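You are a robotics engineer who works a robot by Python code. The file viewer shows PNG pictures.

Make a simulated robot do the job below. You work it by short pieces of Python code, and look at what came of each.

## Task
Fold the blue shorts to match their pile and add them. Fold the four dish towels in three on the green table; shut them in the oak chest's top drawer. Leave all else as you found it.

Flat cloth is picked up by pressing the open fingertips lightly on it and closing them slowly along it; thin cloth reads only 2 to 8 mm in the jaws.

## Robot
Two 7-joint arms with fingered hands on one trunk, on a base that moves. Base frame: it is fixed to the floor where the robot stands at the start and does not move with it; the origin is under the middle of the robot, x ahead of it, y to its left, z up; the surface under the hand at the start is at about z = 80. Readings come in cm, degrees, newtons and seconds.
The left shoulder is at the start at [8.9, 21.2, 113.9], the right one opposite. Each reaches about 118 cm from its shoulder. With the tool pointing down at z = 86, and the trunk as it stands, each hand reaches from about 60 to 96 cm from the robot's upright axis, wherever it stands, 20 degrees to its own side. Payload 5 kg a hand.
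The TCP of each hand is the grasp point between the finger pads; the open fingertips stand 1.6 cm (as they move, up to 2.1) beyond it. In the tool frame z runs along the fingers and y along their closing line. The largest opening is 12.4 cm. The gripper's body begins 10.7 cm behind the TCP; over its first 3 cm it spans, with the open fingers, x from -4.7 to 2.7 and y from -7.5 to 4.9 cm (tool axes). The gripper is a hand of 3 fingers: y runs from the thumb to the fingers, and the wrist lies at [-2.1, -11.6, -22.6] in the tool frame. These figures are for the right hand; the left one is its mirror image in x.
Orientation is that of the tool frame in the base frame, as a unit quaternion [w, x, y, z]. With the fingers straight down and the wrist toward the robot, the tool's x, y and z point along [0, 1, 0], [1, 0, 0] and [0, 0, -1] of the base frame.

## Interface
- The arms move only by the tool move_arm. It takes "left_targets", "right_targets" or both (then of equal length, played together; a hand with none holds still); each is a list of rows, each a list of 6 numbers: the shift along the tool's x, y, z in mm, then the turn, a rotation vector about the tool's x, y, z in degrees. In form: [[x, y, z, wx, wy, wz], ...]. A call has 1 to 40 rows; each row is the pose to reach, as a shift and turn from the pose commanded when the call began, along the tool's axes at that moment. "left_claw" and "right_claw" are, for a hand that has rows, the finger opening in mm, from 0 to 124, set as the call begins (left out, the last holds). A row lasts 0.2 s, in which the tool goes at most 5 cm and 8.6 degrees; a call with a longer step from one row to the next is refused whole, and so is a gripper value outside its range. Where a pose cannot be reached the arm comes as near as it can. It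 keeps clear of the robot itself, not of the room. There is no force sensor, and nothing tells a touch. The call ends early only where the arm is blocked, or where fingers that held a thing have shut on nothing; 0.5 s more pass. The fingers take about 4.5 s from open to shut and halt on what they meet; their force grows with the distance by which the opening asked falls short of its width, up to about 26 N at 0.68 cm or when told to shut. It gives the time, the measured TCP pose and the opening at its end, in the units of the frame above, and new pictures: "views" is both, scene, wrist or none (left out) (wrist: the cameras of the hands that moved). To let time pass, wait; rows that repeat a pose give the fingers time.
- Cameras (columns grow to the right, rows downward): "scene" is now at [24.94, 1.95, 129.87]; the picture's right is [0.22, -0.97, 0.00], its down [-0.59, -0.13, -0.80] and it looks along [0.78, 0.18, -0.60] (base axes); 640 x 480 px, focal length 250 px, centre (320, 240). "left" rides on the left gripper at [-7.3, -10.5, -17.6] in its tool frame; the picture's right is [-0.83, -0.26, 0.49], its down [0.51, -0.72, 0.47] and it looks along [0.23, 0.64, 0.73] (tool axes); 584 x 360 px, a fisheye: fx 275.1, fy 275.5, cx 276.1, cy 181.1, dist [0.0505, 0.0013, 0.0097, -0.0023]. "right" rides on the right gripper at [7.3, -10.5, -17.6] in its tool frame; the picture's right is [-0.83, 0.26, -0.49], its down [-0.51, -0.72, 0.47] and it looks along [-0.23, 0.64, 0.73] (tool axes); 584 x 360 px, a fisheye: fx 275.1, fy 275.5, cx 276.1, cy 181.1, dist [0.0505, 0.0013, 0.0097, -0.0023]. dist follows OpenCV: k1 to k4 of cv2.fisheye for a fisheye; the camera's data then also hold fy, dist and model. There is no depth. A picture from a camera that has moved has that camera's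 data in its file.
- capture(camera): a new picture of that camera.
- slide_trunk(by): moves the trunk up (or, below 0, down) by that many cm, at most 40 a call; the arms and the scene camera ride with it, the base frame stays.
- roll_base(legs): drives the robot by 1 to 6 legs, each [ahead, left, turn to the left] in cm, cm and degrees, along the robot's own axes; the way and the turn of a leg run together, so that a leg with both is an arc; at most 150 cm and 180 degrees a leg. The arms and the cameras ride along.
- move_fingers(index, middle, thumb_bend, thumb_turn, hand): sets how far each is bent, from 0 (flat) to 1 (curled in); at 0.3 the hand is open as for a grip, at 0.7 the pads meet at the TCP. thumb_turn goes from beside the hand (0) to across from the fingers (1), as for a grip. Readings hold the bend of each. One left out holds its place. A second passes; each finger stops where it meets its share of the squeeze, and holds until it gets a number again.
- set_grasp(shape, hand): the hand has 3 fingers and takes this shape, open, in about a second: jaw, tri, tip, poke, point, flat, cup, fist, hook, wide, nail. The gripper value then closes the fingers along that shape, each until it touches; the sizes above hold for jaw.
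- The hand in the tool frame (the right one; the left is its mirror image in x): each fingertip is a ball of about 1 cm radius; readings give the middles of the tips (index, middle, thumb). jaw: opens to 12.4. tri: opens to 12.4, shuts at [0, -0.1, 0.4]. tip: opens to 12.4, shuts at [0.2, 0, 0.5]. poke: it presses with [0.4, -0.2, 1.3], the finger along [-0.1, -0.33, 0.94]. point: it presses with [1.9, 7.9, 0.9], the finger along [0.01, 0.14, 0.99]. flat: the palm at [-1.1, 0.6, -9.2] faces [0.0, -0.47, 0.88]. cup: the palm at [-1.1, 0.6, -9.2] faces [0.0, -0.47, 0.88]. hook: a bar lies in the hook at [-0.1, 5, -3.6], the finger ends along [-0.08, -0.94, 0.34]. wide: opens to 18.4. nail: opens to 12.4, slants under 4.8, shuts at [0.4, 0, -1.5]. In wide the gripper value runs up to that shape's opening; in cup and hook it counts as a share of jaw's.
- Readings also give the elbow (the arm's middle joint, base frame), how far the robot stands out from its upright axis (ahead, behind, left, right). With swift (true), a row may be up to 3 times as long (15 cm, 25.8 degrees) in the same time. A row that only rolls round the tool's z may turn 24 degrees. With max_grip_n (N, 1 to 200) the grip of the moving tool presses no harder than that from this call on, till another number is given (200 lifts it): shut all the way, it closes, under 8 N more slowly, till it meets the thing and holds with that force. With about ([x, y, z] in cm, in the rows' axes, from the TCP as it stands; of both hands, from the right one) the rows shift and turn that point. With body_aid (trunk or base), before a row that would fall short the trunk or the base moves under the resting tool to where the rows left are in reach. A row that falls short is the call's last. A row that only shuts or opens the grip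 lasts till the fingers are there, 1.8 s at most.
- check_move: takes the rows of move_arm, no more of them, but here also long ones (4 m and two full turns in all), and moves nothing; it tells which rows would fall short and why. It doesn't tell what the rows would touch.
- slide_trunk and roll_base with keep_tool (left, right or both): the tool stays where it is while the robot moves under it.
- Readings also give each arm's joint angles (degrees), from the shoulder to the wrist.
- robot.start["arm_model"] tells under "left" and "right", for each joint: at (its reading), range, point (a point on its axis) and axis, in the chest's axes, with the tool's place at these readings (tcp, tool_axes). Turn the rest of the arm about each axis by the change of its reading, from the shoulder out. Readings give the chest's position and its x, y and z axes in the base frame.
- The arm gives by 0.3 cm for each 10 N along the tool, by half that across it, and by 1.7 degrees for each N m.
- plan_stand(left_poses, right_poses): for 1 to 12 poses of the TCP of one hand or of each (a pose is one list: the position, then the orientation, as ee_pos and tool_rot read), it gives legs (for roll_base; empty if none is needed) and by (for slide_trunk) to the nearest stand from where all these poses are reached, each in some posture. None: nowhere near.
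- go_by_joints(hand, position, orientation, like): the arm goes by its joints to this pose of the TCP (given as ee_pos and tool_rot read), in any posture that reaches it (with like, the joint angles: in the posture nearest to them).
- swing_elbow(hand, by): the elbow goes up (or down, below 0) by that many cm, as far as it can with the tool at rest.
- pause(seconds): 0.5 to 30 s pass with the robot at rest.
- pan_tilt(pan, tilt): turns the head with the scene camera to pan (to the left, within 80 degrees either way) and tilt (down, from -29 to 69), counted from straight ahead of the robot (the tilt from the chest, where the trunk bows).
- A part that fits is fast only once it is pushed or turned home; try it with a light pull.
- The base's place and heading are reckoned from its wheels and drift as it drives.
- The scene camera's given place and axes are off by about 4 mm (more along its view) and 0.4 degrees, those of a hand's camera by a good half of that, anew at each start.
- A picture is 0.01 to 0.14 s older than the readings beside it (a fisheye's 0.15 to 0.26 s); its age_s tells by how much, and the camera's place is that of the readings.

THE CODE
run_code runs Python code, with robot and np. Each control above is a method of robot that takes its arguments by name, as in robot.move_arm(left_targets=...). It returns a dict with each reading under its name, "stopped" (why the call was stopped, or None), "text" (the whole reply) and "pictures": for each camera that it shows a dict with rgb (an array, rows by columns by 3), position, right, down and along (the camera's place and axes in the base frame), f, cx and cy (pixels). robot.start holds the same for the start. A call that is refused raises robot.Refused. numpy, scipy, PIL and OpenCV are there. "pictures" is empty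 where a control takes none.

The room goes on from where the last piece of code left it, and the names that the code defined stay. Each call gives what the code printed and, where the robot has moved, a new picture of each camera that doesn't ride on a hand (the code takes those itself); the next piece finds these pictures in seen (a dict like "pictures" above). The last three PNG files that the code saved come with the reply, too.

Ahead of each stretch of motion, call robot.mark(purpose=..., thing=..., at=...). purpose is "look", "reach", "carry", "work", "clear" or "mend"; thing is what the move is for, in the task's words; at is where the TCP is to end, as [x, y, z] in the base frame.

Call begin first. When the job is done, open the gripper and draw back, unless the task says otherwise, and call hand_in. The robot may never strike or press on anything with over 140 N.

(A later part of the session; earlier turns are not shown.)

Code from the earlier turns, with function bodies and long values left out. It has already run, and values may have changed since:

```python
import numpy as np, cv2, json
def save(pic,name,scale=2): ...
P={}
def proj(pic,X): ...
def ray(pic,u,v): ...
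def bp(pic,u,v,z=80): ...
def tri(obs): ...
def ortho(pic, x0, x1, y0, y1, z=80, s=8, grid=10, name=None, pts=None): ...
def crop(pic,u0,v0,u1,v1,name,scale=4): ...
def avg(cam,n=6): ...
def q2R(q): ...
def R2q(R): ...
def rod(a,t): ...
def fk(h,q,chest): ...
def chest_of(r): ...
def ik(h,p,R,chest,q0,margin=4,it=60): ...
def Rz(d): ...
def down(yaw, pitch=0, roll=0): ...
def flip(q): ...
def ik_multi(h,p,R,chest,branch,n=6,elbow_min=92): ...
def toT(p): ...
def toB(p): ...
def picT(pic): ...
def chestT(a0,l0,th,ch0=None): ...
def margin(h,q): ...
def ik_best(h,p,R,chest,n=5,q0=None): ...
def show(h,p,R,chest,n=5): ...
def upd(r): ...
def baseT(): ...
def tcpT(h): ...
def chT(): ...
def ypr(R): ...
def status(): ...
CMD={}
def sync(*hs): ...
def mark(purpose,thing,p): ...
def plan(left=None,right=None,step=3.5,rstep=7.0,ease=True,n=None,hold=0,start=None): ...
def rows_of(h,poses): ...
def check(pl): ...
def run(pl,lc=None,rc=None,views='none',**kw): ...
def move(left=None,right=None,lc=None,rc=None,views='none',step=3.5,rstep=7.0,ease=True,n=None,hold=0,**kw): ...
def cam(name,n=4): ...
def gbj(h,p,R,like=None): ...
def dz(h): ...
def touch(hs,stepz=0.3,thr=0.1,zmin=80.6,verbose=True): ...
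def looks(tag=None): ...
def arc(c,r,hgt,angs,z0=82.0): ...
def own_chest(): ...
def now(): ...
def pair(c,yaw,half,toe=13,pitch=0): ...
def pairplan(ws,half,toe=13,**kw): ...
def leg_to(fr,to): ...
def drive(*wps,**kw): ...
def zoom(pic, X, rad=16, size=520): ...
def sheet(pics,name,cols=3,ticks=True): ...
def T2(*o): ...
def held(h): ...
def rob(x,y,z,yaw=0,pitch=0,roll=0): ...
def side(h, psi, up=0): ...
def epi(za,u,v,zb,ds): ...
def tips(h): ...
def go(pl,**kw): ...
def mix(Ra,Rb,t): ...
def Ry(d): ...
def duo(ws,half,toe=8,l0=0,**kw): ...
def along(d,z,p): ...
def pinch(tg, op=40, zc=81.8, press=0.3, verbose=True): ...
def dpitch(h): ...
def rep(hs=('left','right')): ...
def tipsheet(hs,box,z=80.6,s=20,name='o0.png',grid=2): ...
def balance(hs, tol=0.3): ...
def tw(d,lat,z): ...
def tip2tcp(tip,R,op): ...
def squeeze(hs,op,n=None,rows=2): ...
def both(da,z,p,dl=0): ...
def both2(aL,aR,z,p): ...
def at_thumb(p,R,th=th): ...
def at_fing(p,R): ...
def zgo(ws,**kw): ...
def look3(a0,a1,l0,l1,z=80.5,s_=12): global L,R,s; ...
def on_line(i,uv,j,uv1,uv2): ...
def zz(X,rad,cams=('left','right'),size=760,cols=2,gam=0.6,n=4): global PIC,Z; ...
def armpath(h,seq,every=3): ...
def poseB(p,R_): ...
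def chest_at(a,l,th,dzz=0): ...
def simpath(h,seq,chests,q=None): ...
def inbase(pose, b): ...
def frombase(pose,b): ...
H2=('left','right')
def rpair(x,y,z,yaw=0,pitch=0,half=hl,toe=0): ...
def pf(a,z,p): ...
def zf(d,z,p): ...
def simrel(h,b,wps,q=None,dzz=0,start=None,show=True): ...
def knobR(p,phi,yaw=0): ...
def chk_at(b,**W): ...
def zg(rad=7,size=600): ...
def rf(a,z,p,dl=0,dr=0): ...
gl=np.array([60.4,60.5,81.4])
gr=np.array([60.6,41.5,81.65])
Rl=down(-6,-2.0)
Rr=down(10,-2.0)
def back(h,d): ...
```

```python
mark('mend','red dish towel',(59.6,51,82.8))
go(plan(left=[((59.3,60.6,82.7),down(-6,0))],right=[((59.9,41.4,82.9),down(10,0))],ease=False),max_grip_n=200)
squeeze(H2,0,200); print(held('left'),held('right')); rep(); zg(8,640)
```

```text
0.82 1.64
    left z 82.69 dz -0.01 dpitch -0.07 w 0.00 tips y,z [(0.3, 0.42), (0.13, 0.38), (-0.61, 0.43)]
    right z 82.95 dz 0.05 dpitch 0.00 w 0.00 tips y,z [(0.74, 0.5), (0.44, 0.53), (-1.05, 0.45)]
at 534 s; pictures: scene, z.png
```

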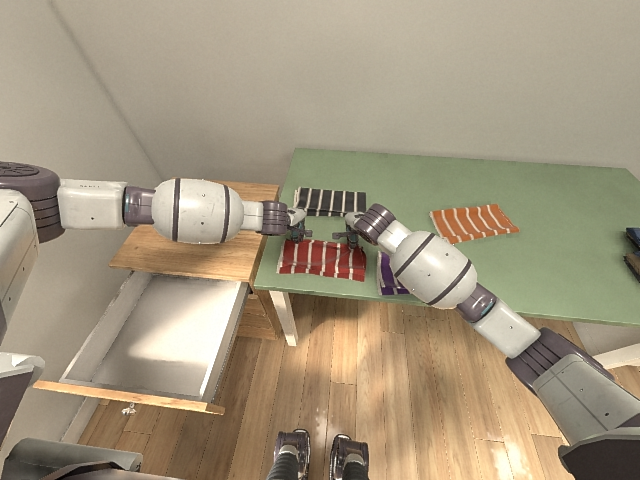

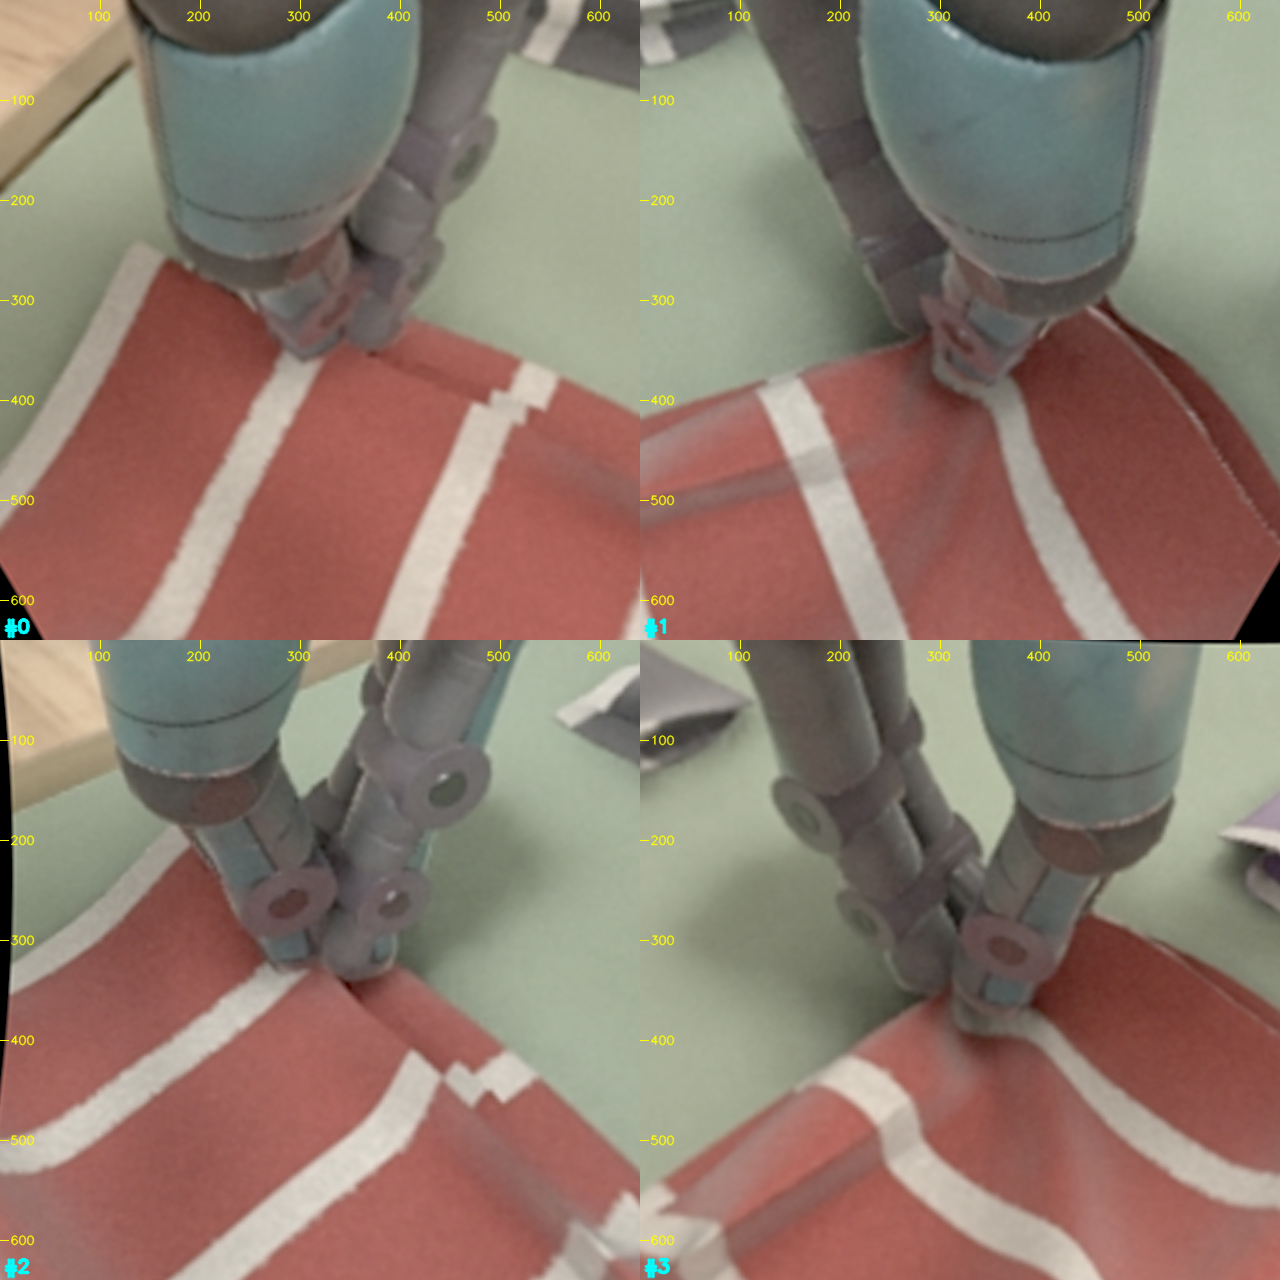

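```python
for nm,a,b in [('crest',(487,405),(426,424)),('leg vis',(512,418),(458,452)),('top edge',(508,396),(473,436)),('valley',(542,370),(522,422))]:
    print(nm,end=' '); T2((0,*a),(2,*b))
zz(np.array([55,50.5,81.5]),11,cams=('left','right'),size=900,gam=0.55,n=8)
ortho(P['redS'],35,100,25,80,z=80.4,s=12,grid=5,name='o1.png')
```

```text
crest [58.4 55.8 82.9] [[1.1, -2.7], [-1.9, 2.3]]
leg vis [58.9 55.3 82. ] [[1.5, -3.5], [-2.6, 3.0]]
top edge [59.8 55.6 81.5] [[1.8, -4.3], [-3.2, 3.7]]
valley [60.8 55.2 81.6] [[2.4, -5.6], [-4.2, 4.9]]
at 534 s; pictures: z.png, o1.png
```

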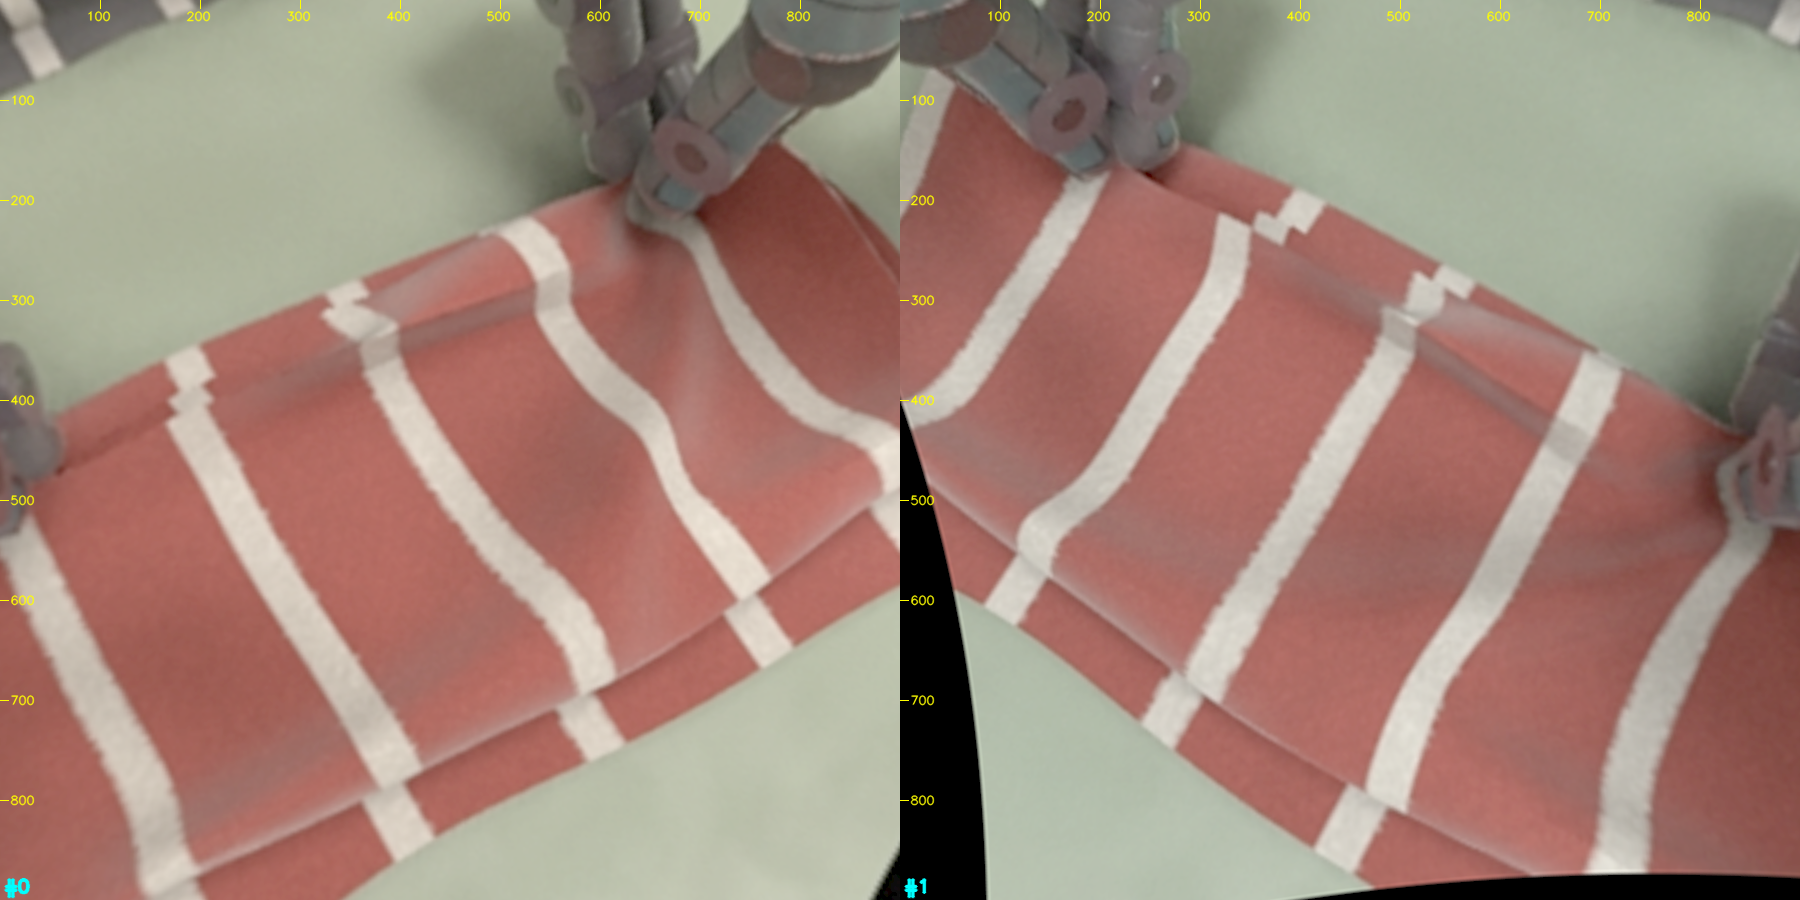

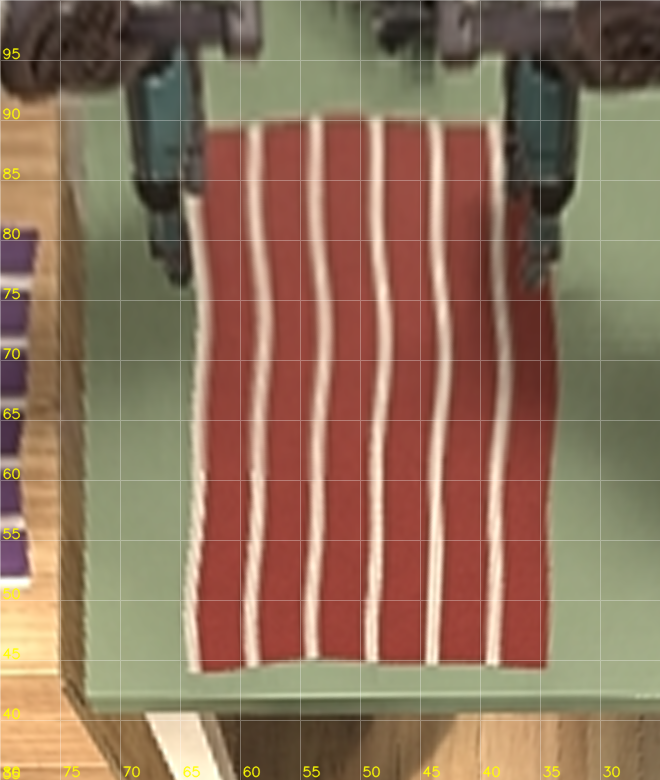

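```python
Rl=down(-6,0)
go(plan(left=[((58.7,60.6,83.8),Rl)],ease=False,hold=4),lc=34); sync('left')
go(plan(left=[((58.6,60.6,81.7),Rl)],step=1.1,ease=False)); rep(('left',))
squeeze(('left',),18,6); squeeze(('left',),0,200); print(held('left'),held('right')); rep()
go(plan(left=[((57,60.6,87.5),Rl)],right=[((57.8,41.4,87.7),down(10,0))],step=1.6)); print(held('left'),held('right')); rep()
look3(40,75,28,75,z=80.6,s_=14)
```

```text
left z 81.77 dz 0.07 dpitch -0.07 w 3.20 tips y,z [(2.61, 0.45), (2.73, 0.52), (-2.69, 0.34)]
2.19 1.64
    left z 81.78 dz 0.08 dpitch 0.09 w 1.10 tips y,z [(1.27, 0.45), (1.28, 0.34), (-0.91, 0.16)]
    right z 82.95 dz 0.05 dpitch 0.00 w 0.00 tips y,z [(0.74, 0.5), (0.44, 0.53), (-1.05, 0.45)]
2.01 1.64
    left z 87.57 dz 0.07 dpitch 0.09 w 0.60 tips y,z [(1.15, 0.41), (1.07, 0.32), (-0.9, 0.19)]
    right z 87.75 dz 0.05 dpitch 0.06 w 0.00 tips y,z [(0.74, 0.5), (0.44, 0.53), (-1.05, 0.45)]
at 540 s; pictures: scene, o1.png, w0.png
```

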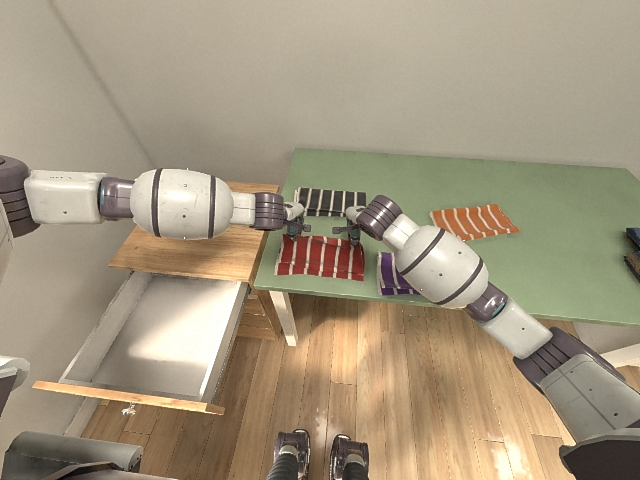

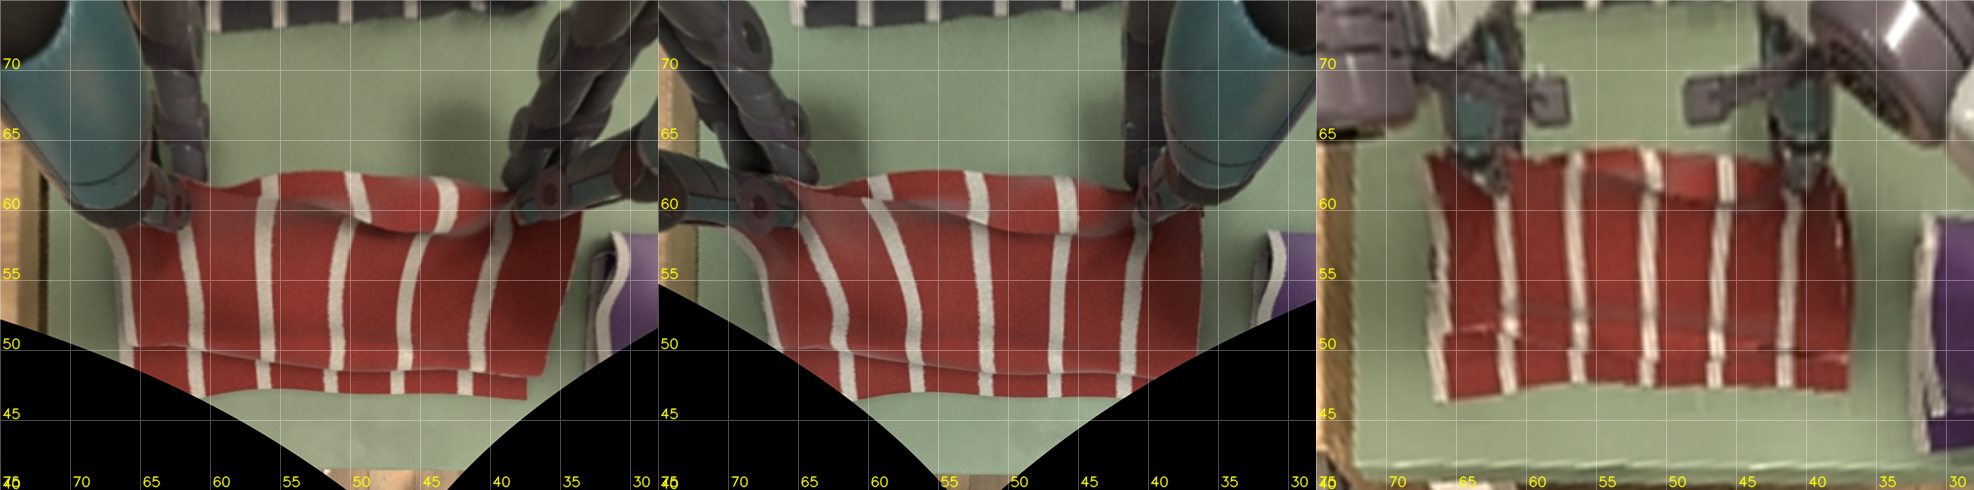

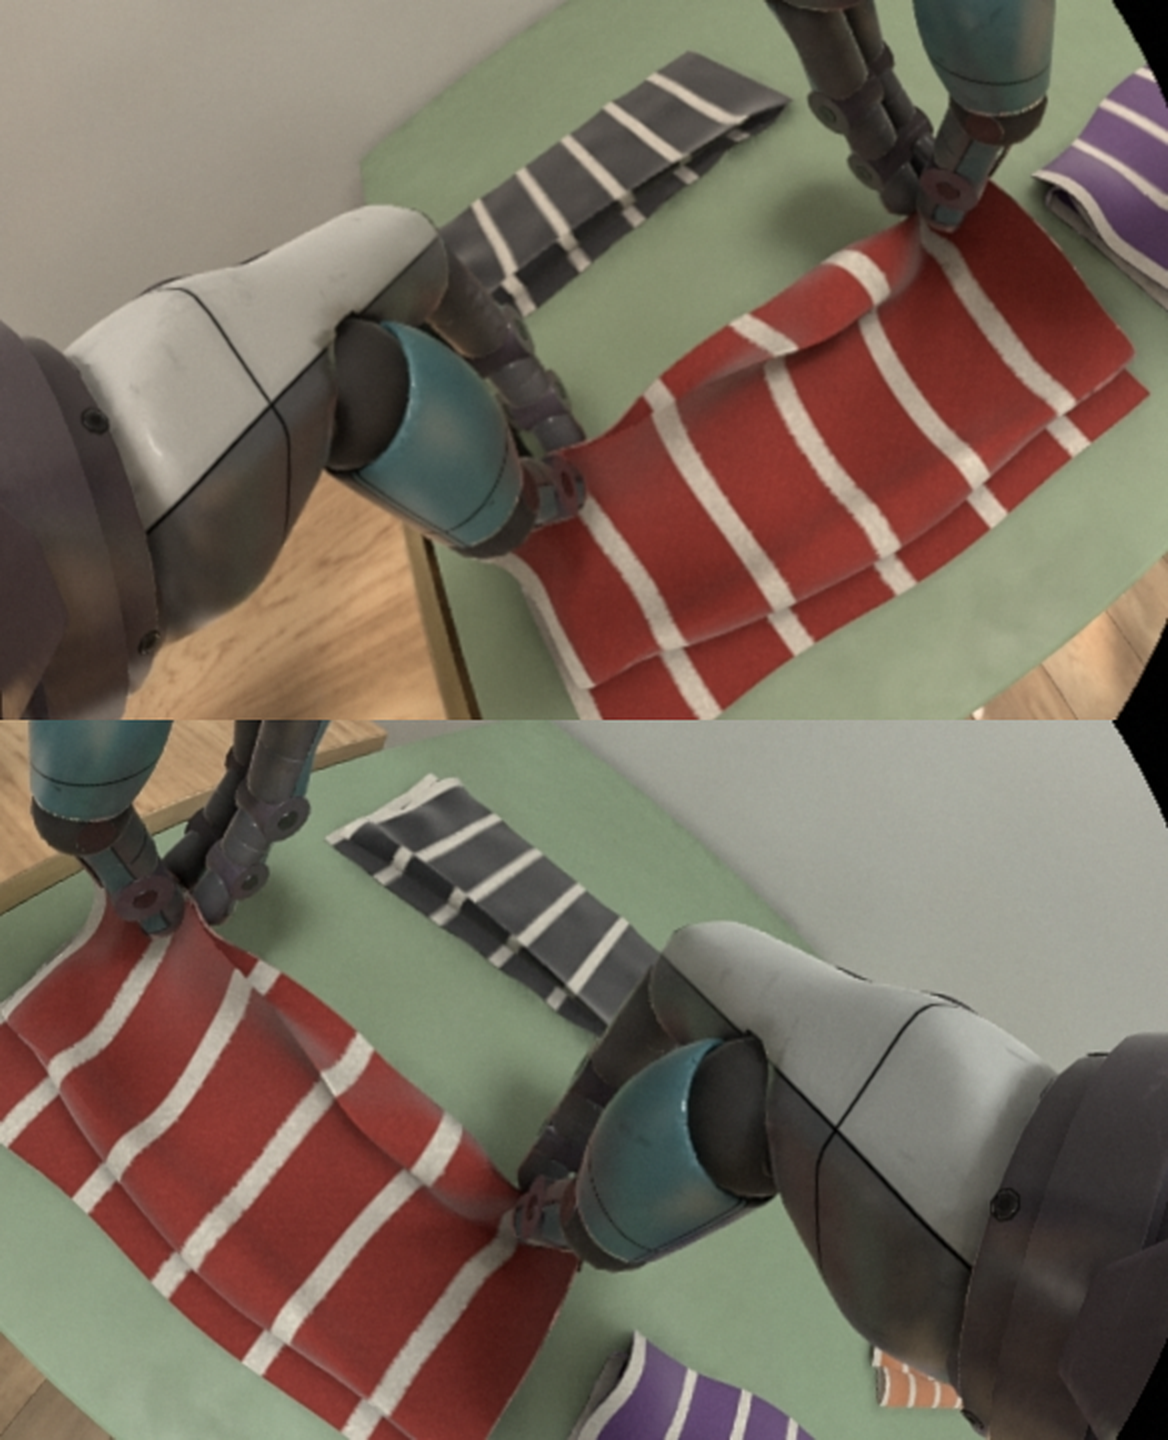

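```python
def rp(a,z,p,l=51.0): return pair((a,l,z),0,9.6,8,p)
W=[rp(53.5,95,3),rp(54,104,6)]
go(plan(left=[w[0] for w in W],right=[w[1] for w in W],step=2.5)); print(held('left'),held('right'))
look3(40,75,28,75,z=80.6,s_=14)
```

```text
1.99 1.64
at 543 s; pictures: scene, o1.png, w0.png
```

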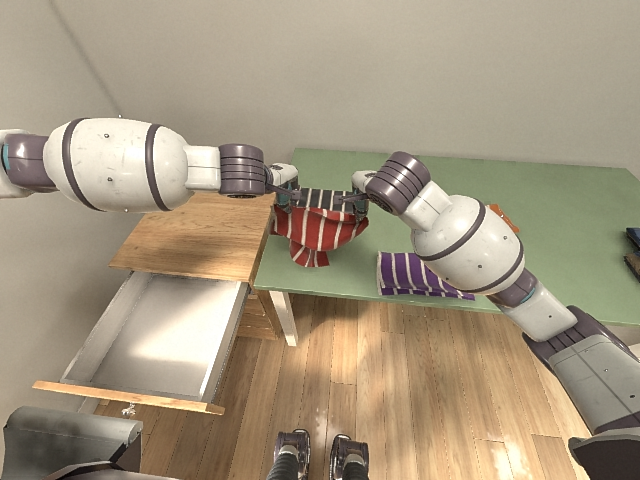

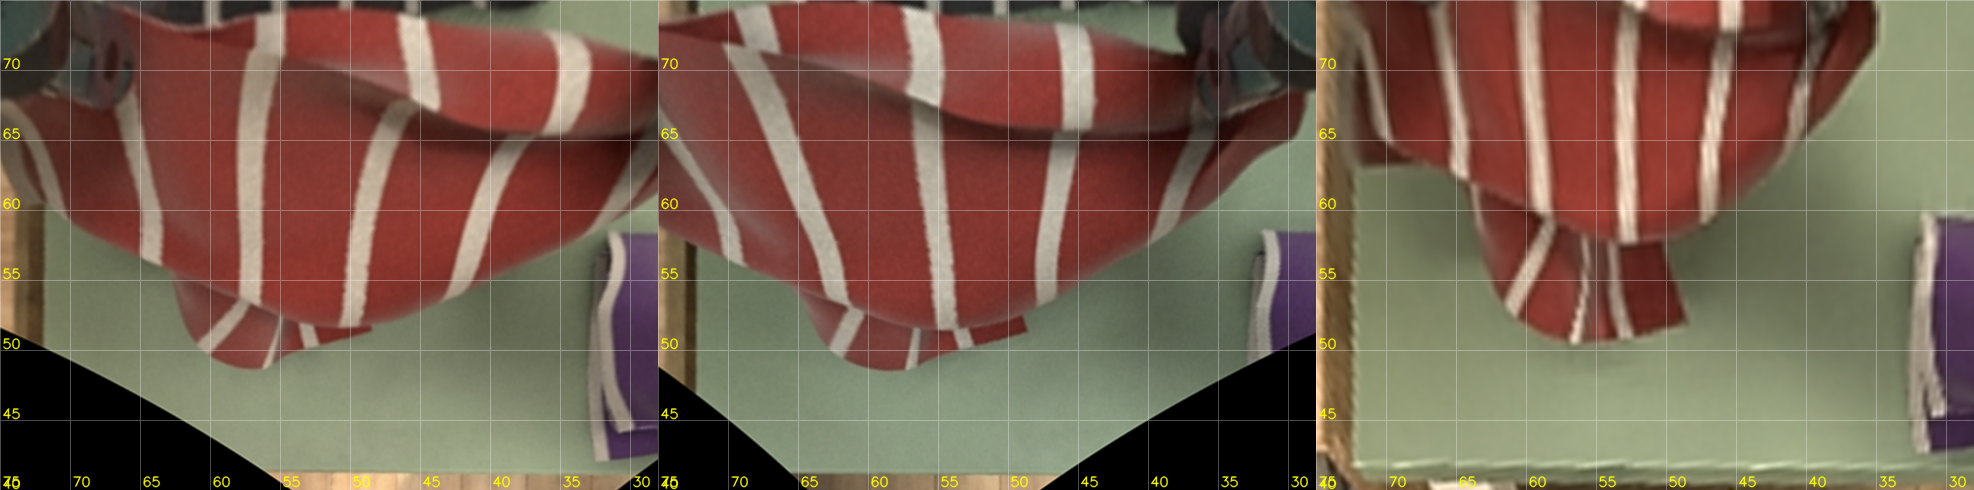

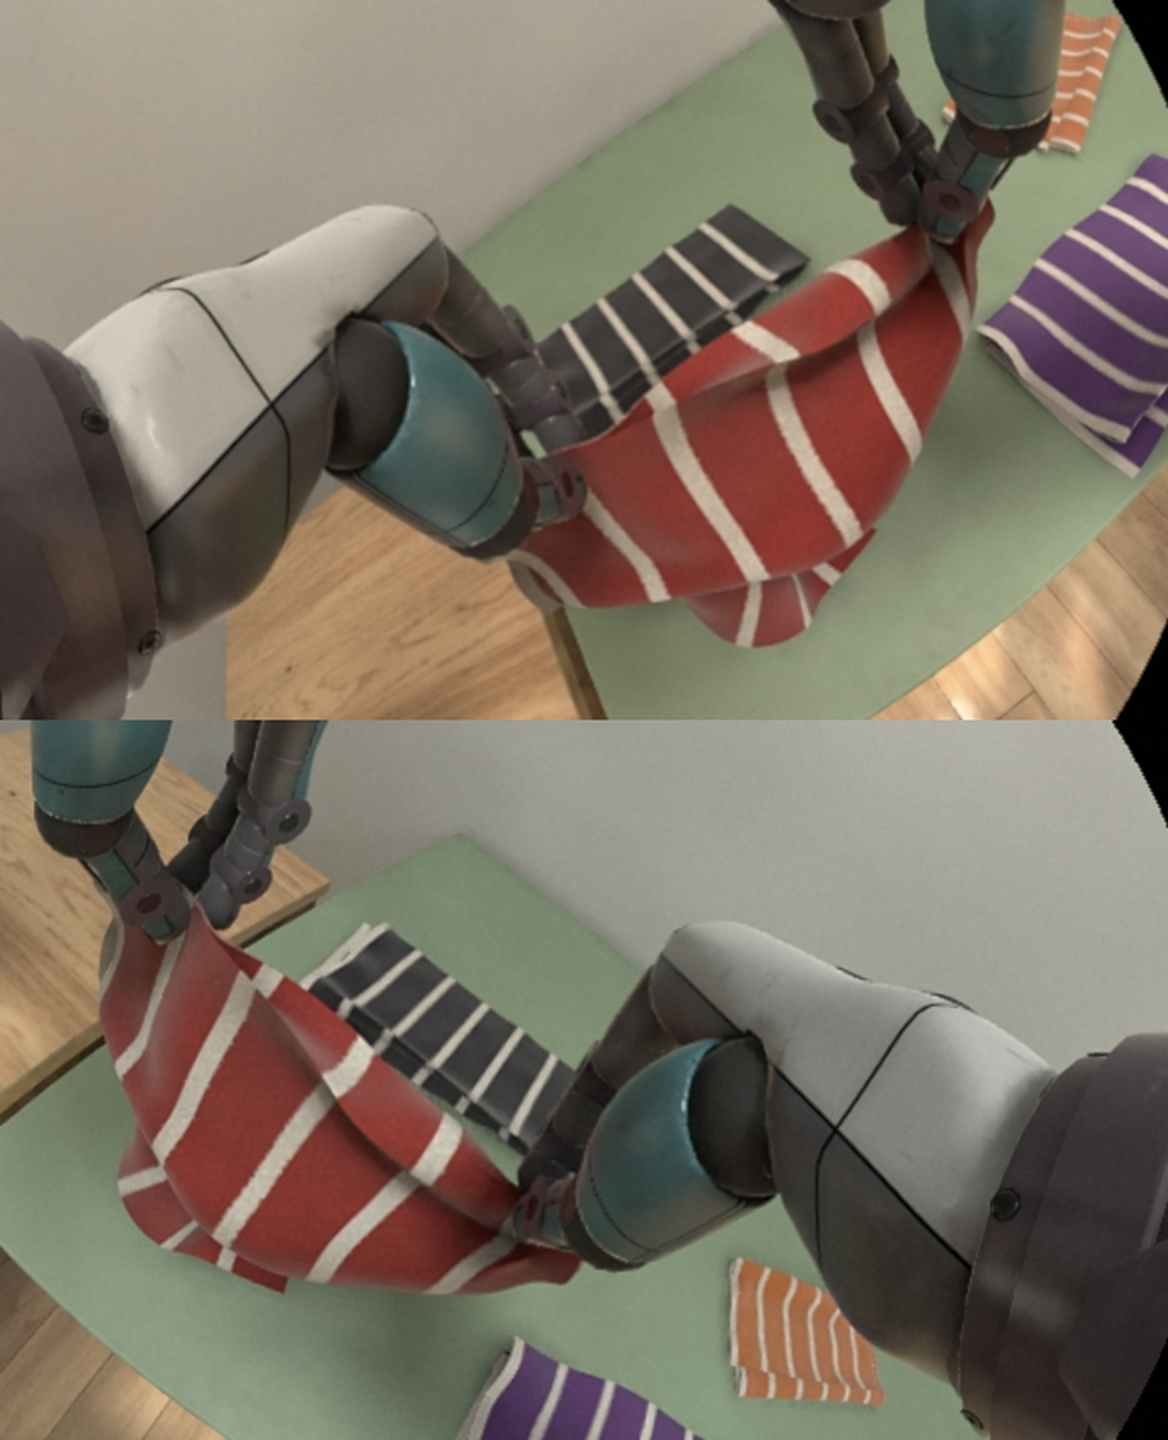

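```python
W=[rp(58,96,4),rp(62.5,88,2),rp(65,83.6,0)]
Lw=[w[0] for w in W]+[((65.3,60.6,81.9),down(-8,0))]; Rw=[w[1] for w in W]+[((65.3,41.8,83.2),down(8,0))]
go(plan(left=Lw,right=Rw,step=2.2)); print(held('left'),held('right')); rep()
look3(40,78,28,75,z=80.6,s_=13); zg(8,640)
```

```text
1.99 1.64
    left z 82.10 dz 0.20 dpitch 0.14 w 0.54 tips y,z [(1.15, 0.41), (1.07, 0.36), (-0.88, 0.24)]
    right z 83.28 dz 0.08 dpitch 0.22 w 0.00 tips y,z [(0.74, 0.5), (0.44, 0.53), (-1.05, 0.45)]
at 547 s; pictures: scene, o1.png, w0.png, z.png
```

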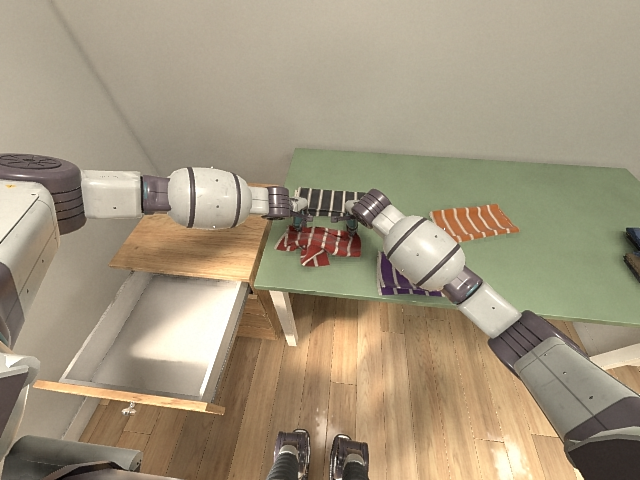

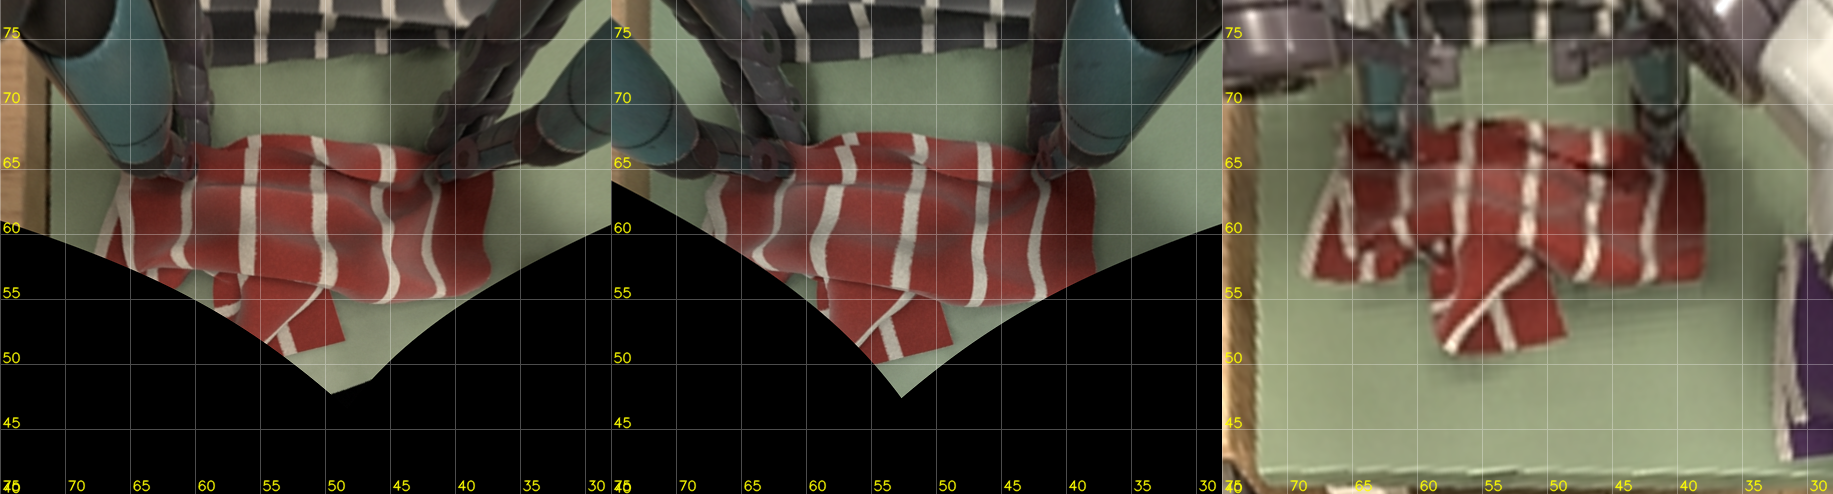

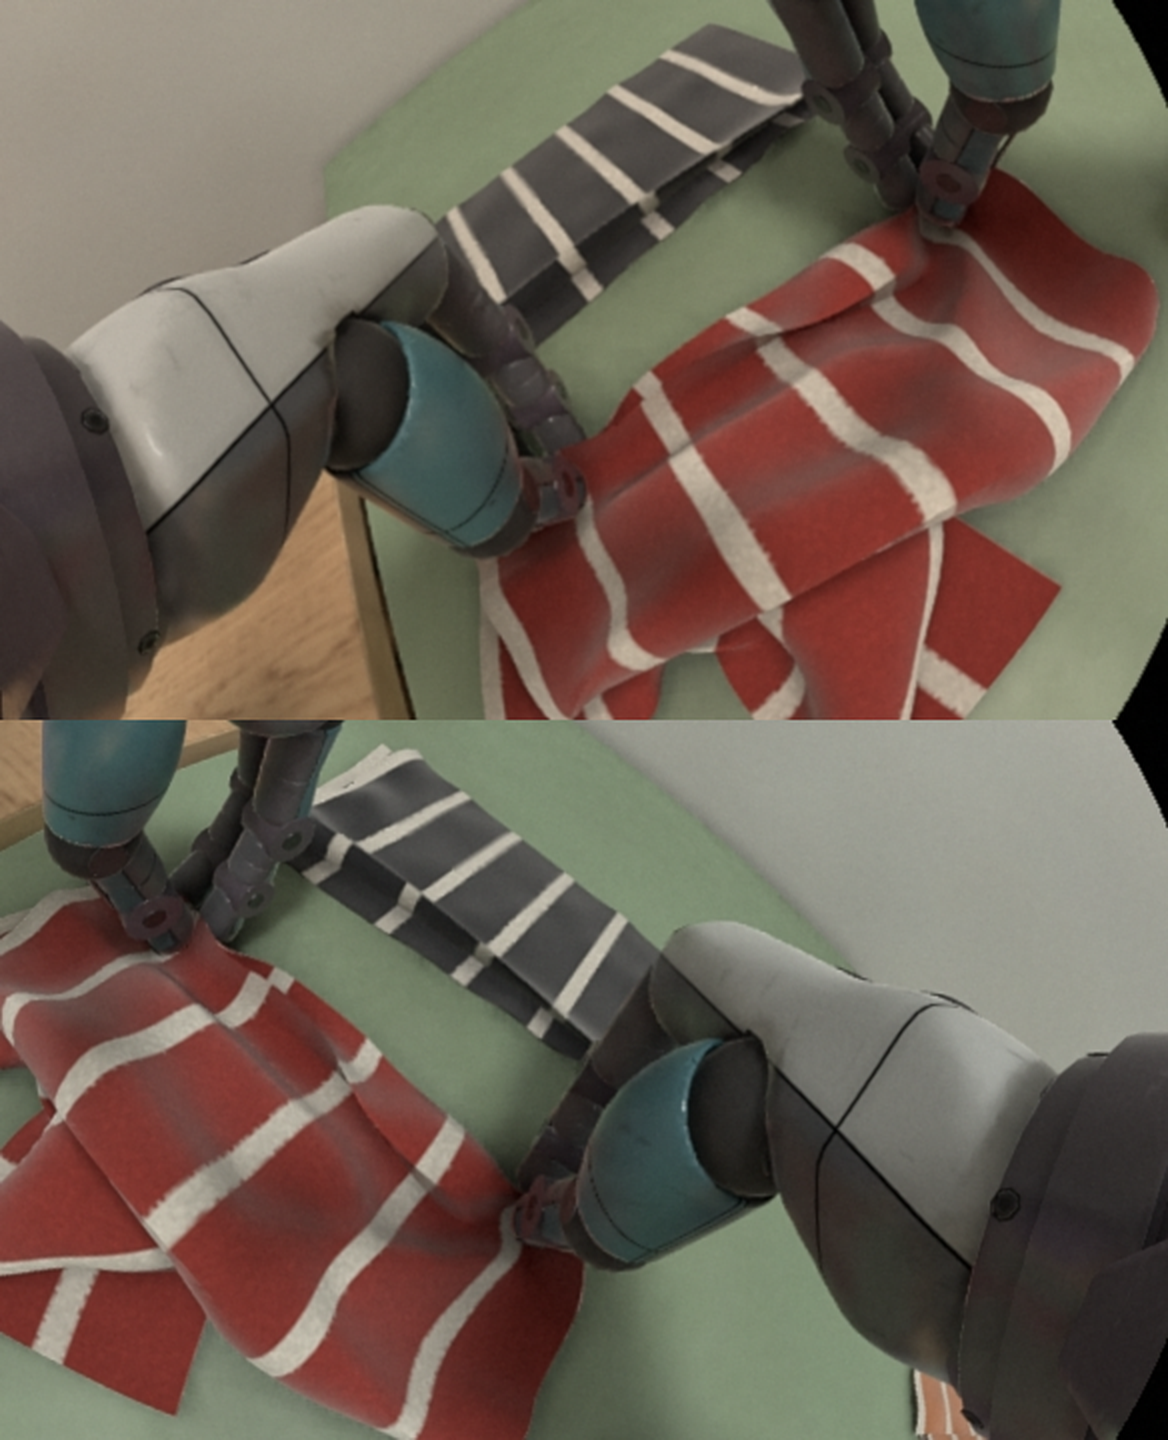

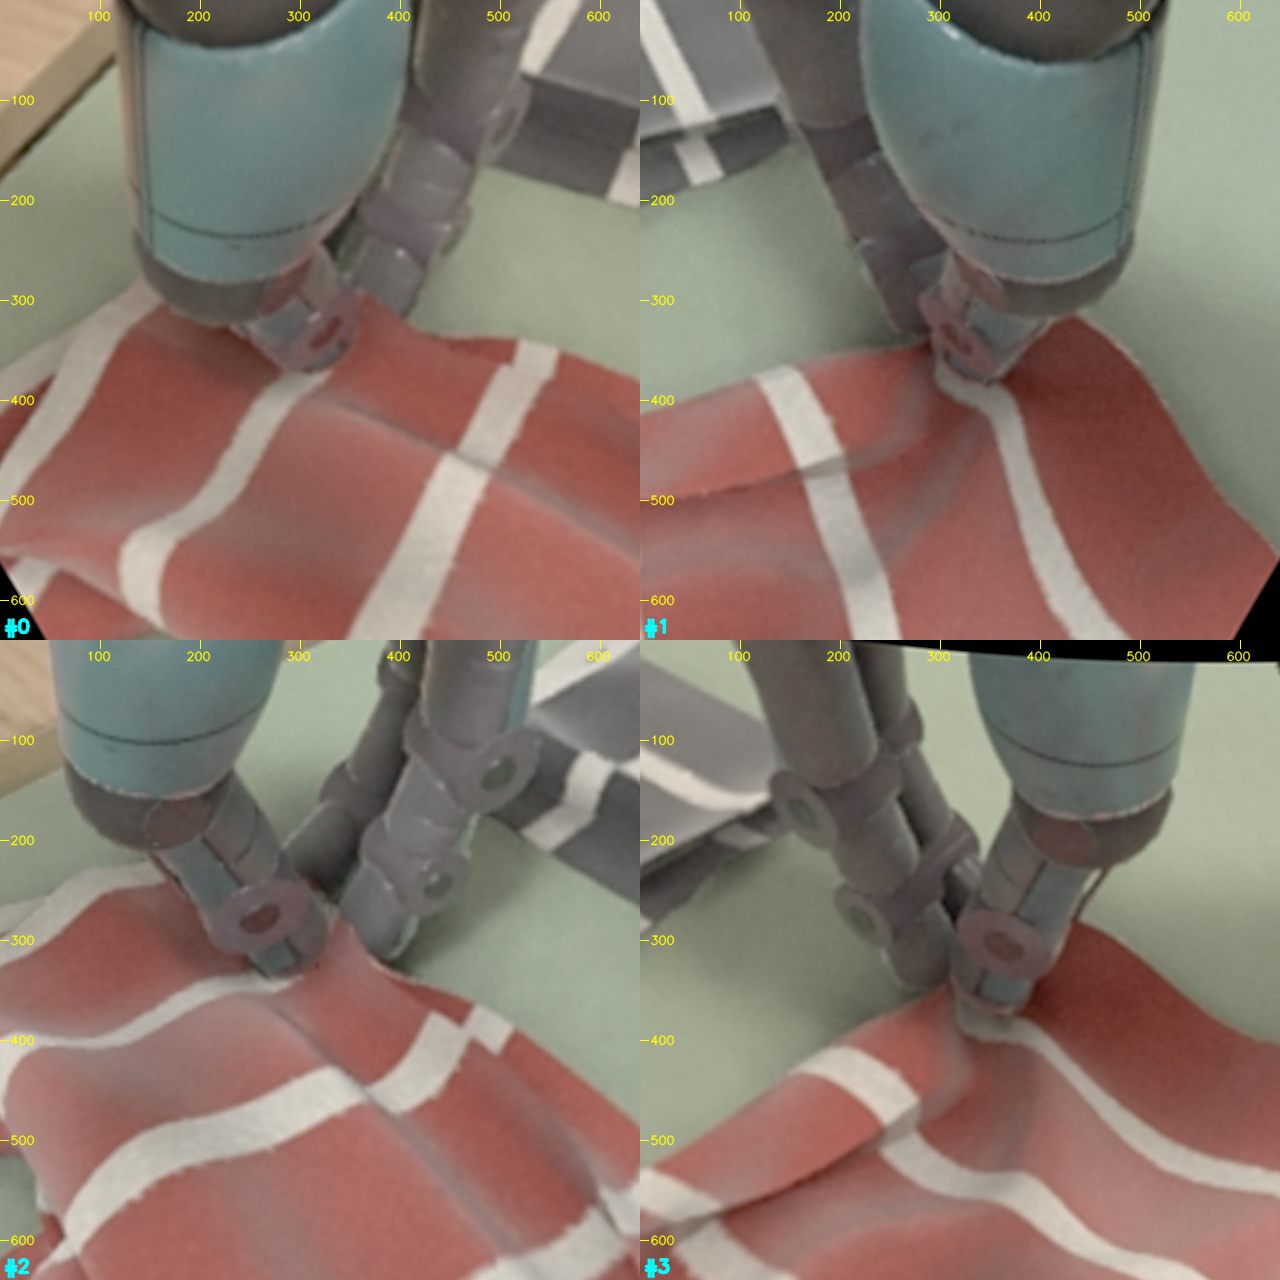

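```python
go(plan(left=[((66.7,60.4,81.75),down(-8,-2))],n=4,ease=False,hold=2),lc=32); rep(('left',))
zz([np.array([66,60.5,81.5])]*2,7,cams=('left','right'),size=850,gam=0.55,n=8)
```

```text
left z 81.80 dz 0.05 dpitch 0.05 w 3.08 tips y,z [(2.49, 0.49), (2.48, 0.54), (-2.72, 0.38)]
at 548 s; pictures: scene, z.png
```

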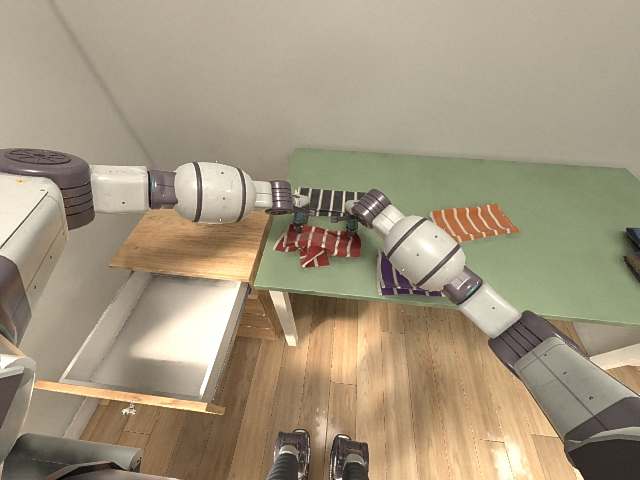

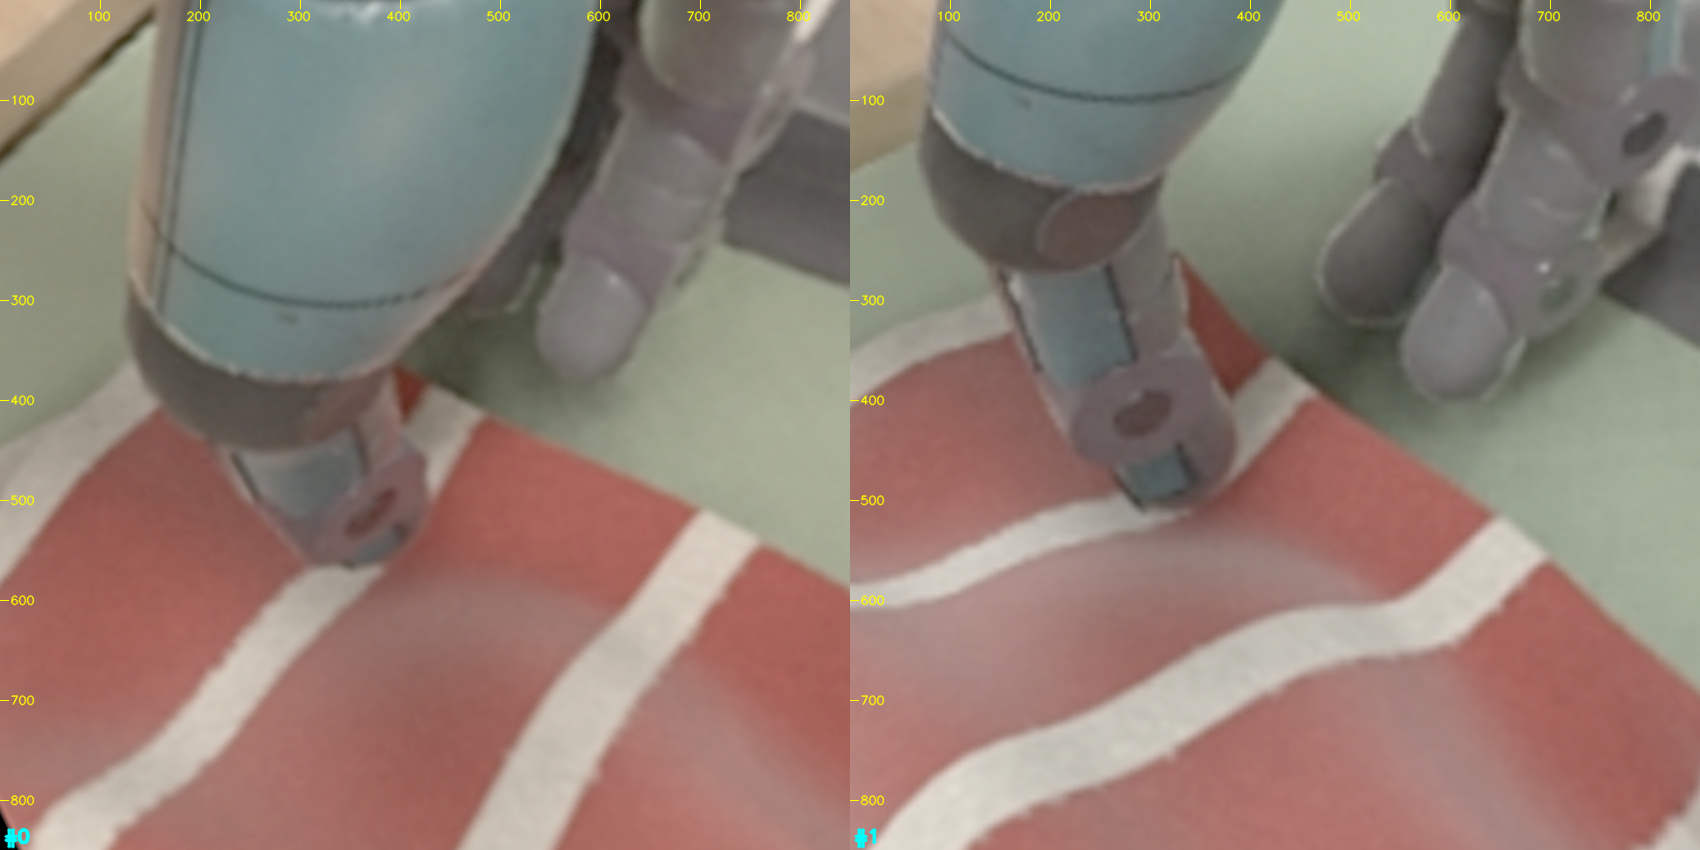

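```python
T2((0,730,525),(1,672,538)); T2((0,457,400),(1,443,376)); T2((0,625,665),(1,555,630))
zz([np.array([65,54,81.5])]*2,9,cams=('left','right'),size=850,gam=0.55,n=8)
```

```text
[65.8 55.3 83.4] [[2.7, -3.4], [-3.3, 2.9]]
[65.5 59.6 83.6] [[1.9, -2.4], [-2.3, 1.9]]
[63.6 55.7 82.8] [[12.7, -13.2], [-15.5, 10.0]]
at 548 s; pictures: z.png
```

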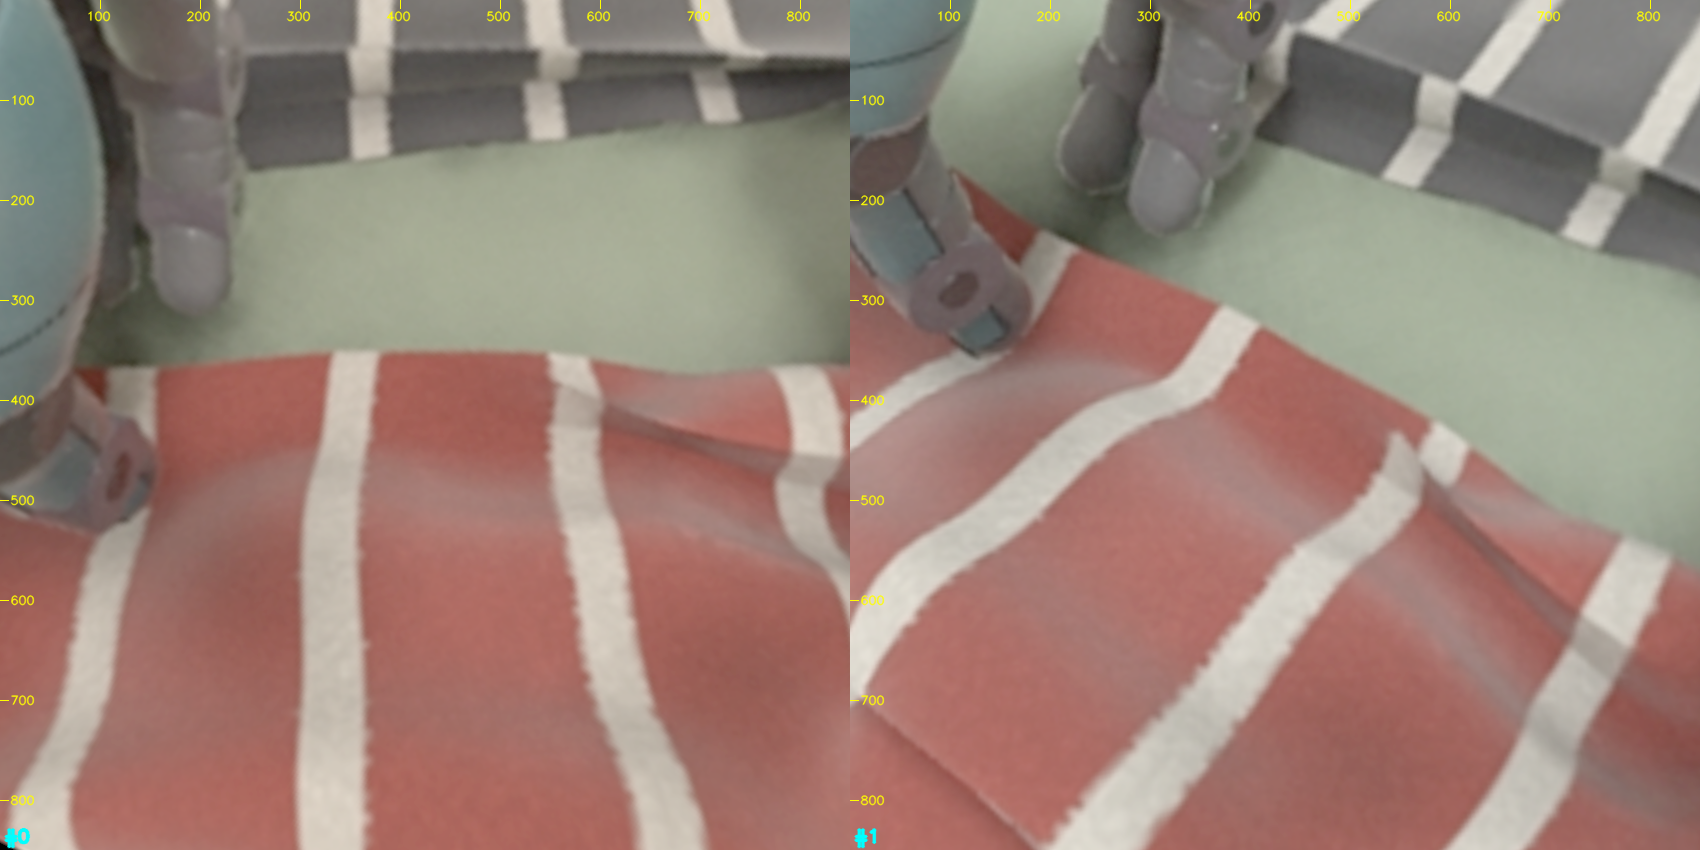

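```python
go(plan(left=[((65.6,60.4,82.65),down(-8,0))],n=2,ease=False))
squeeze(('left',),0,200); print(held('left')); rep(('left',))
zz([np.array([65.6,60.5,82])]*2,7,cams=('left','right'),size=850,gam=0.55,n=8)
```

```text
1.17
    left z 82.75 dz 0.10 dpitch -0.02 w 0.00 tips y,z [(0.32, 0.41), (0.33, 0.39), (-0.84, 0.42)]
at 551 s; pictures: scene, z.png
```

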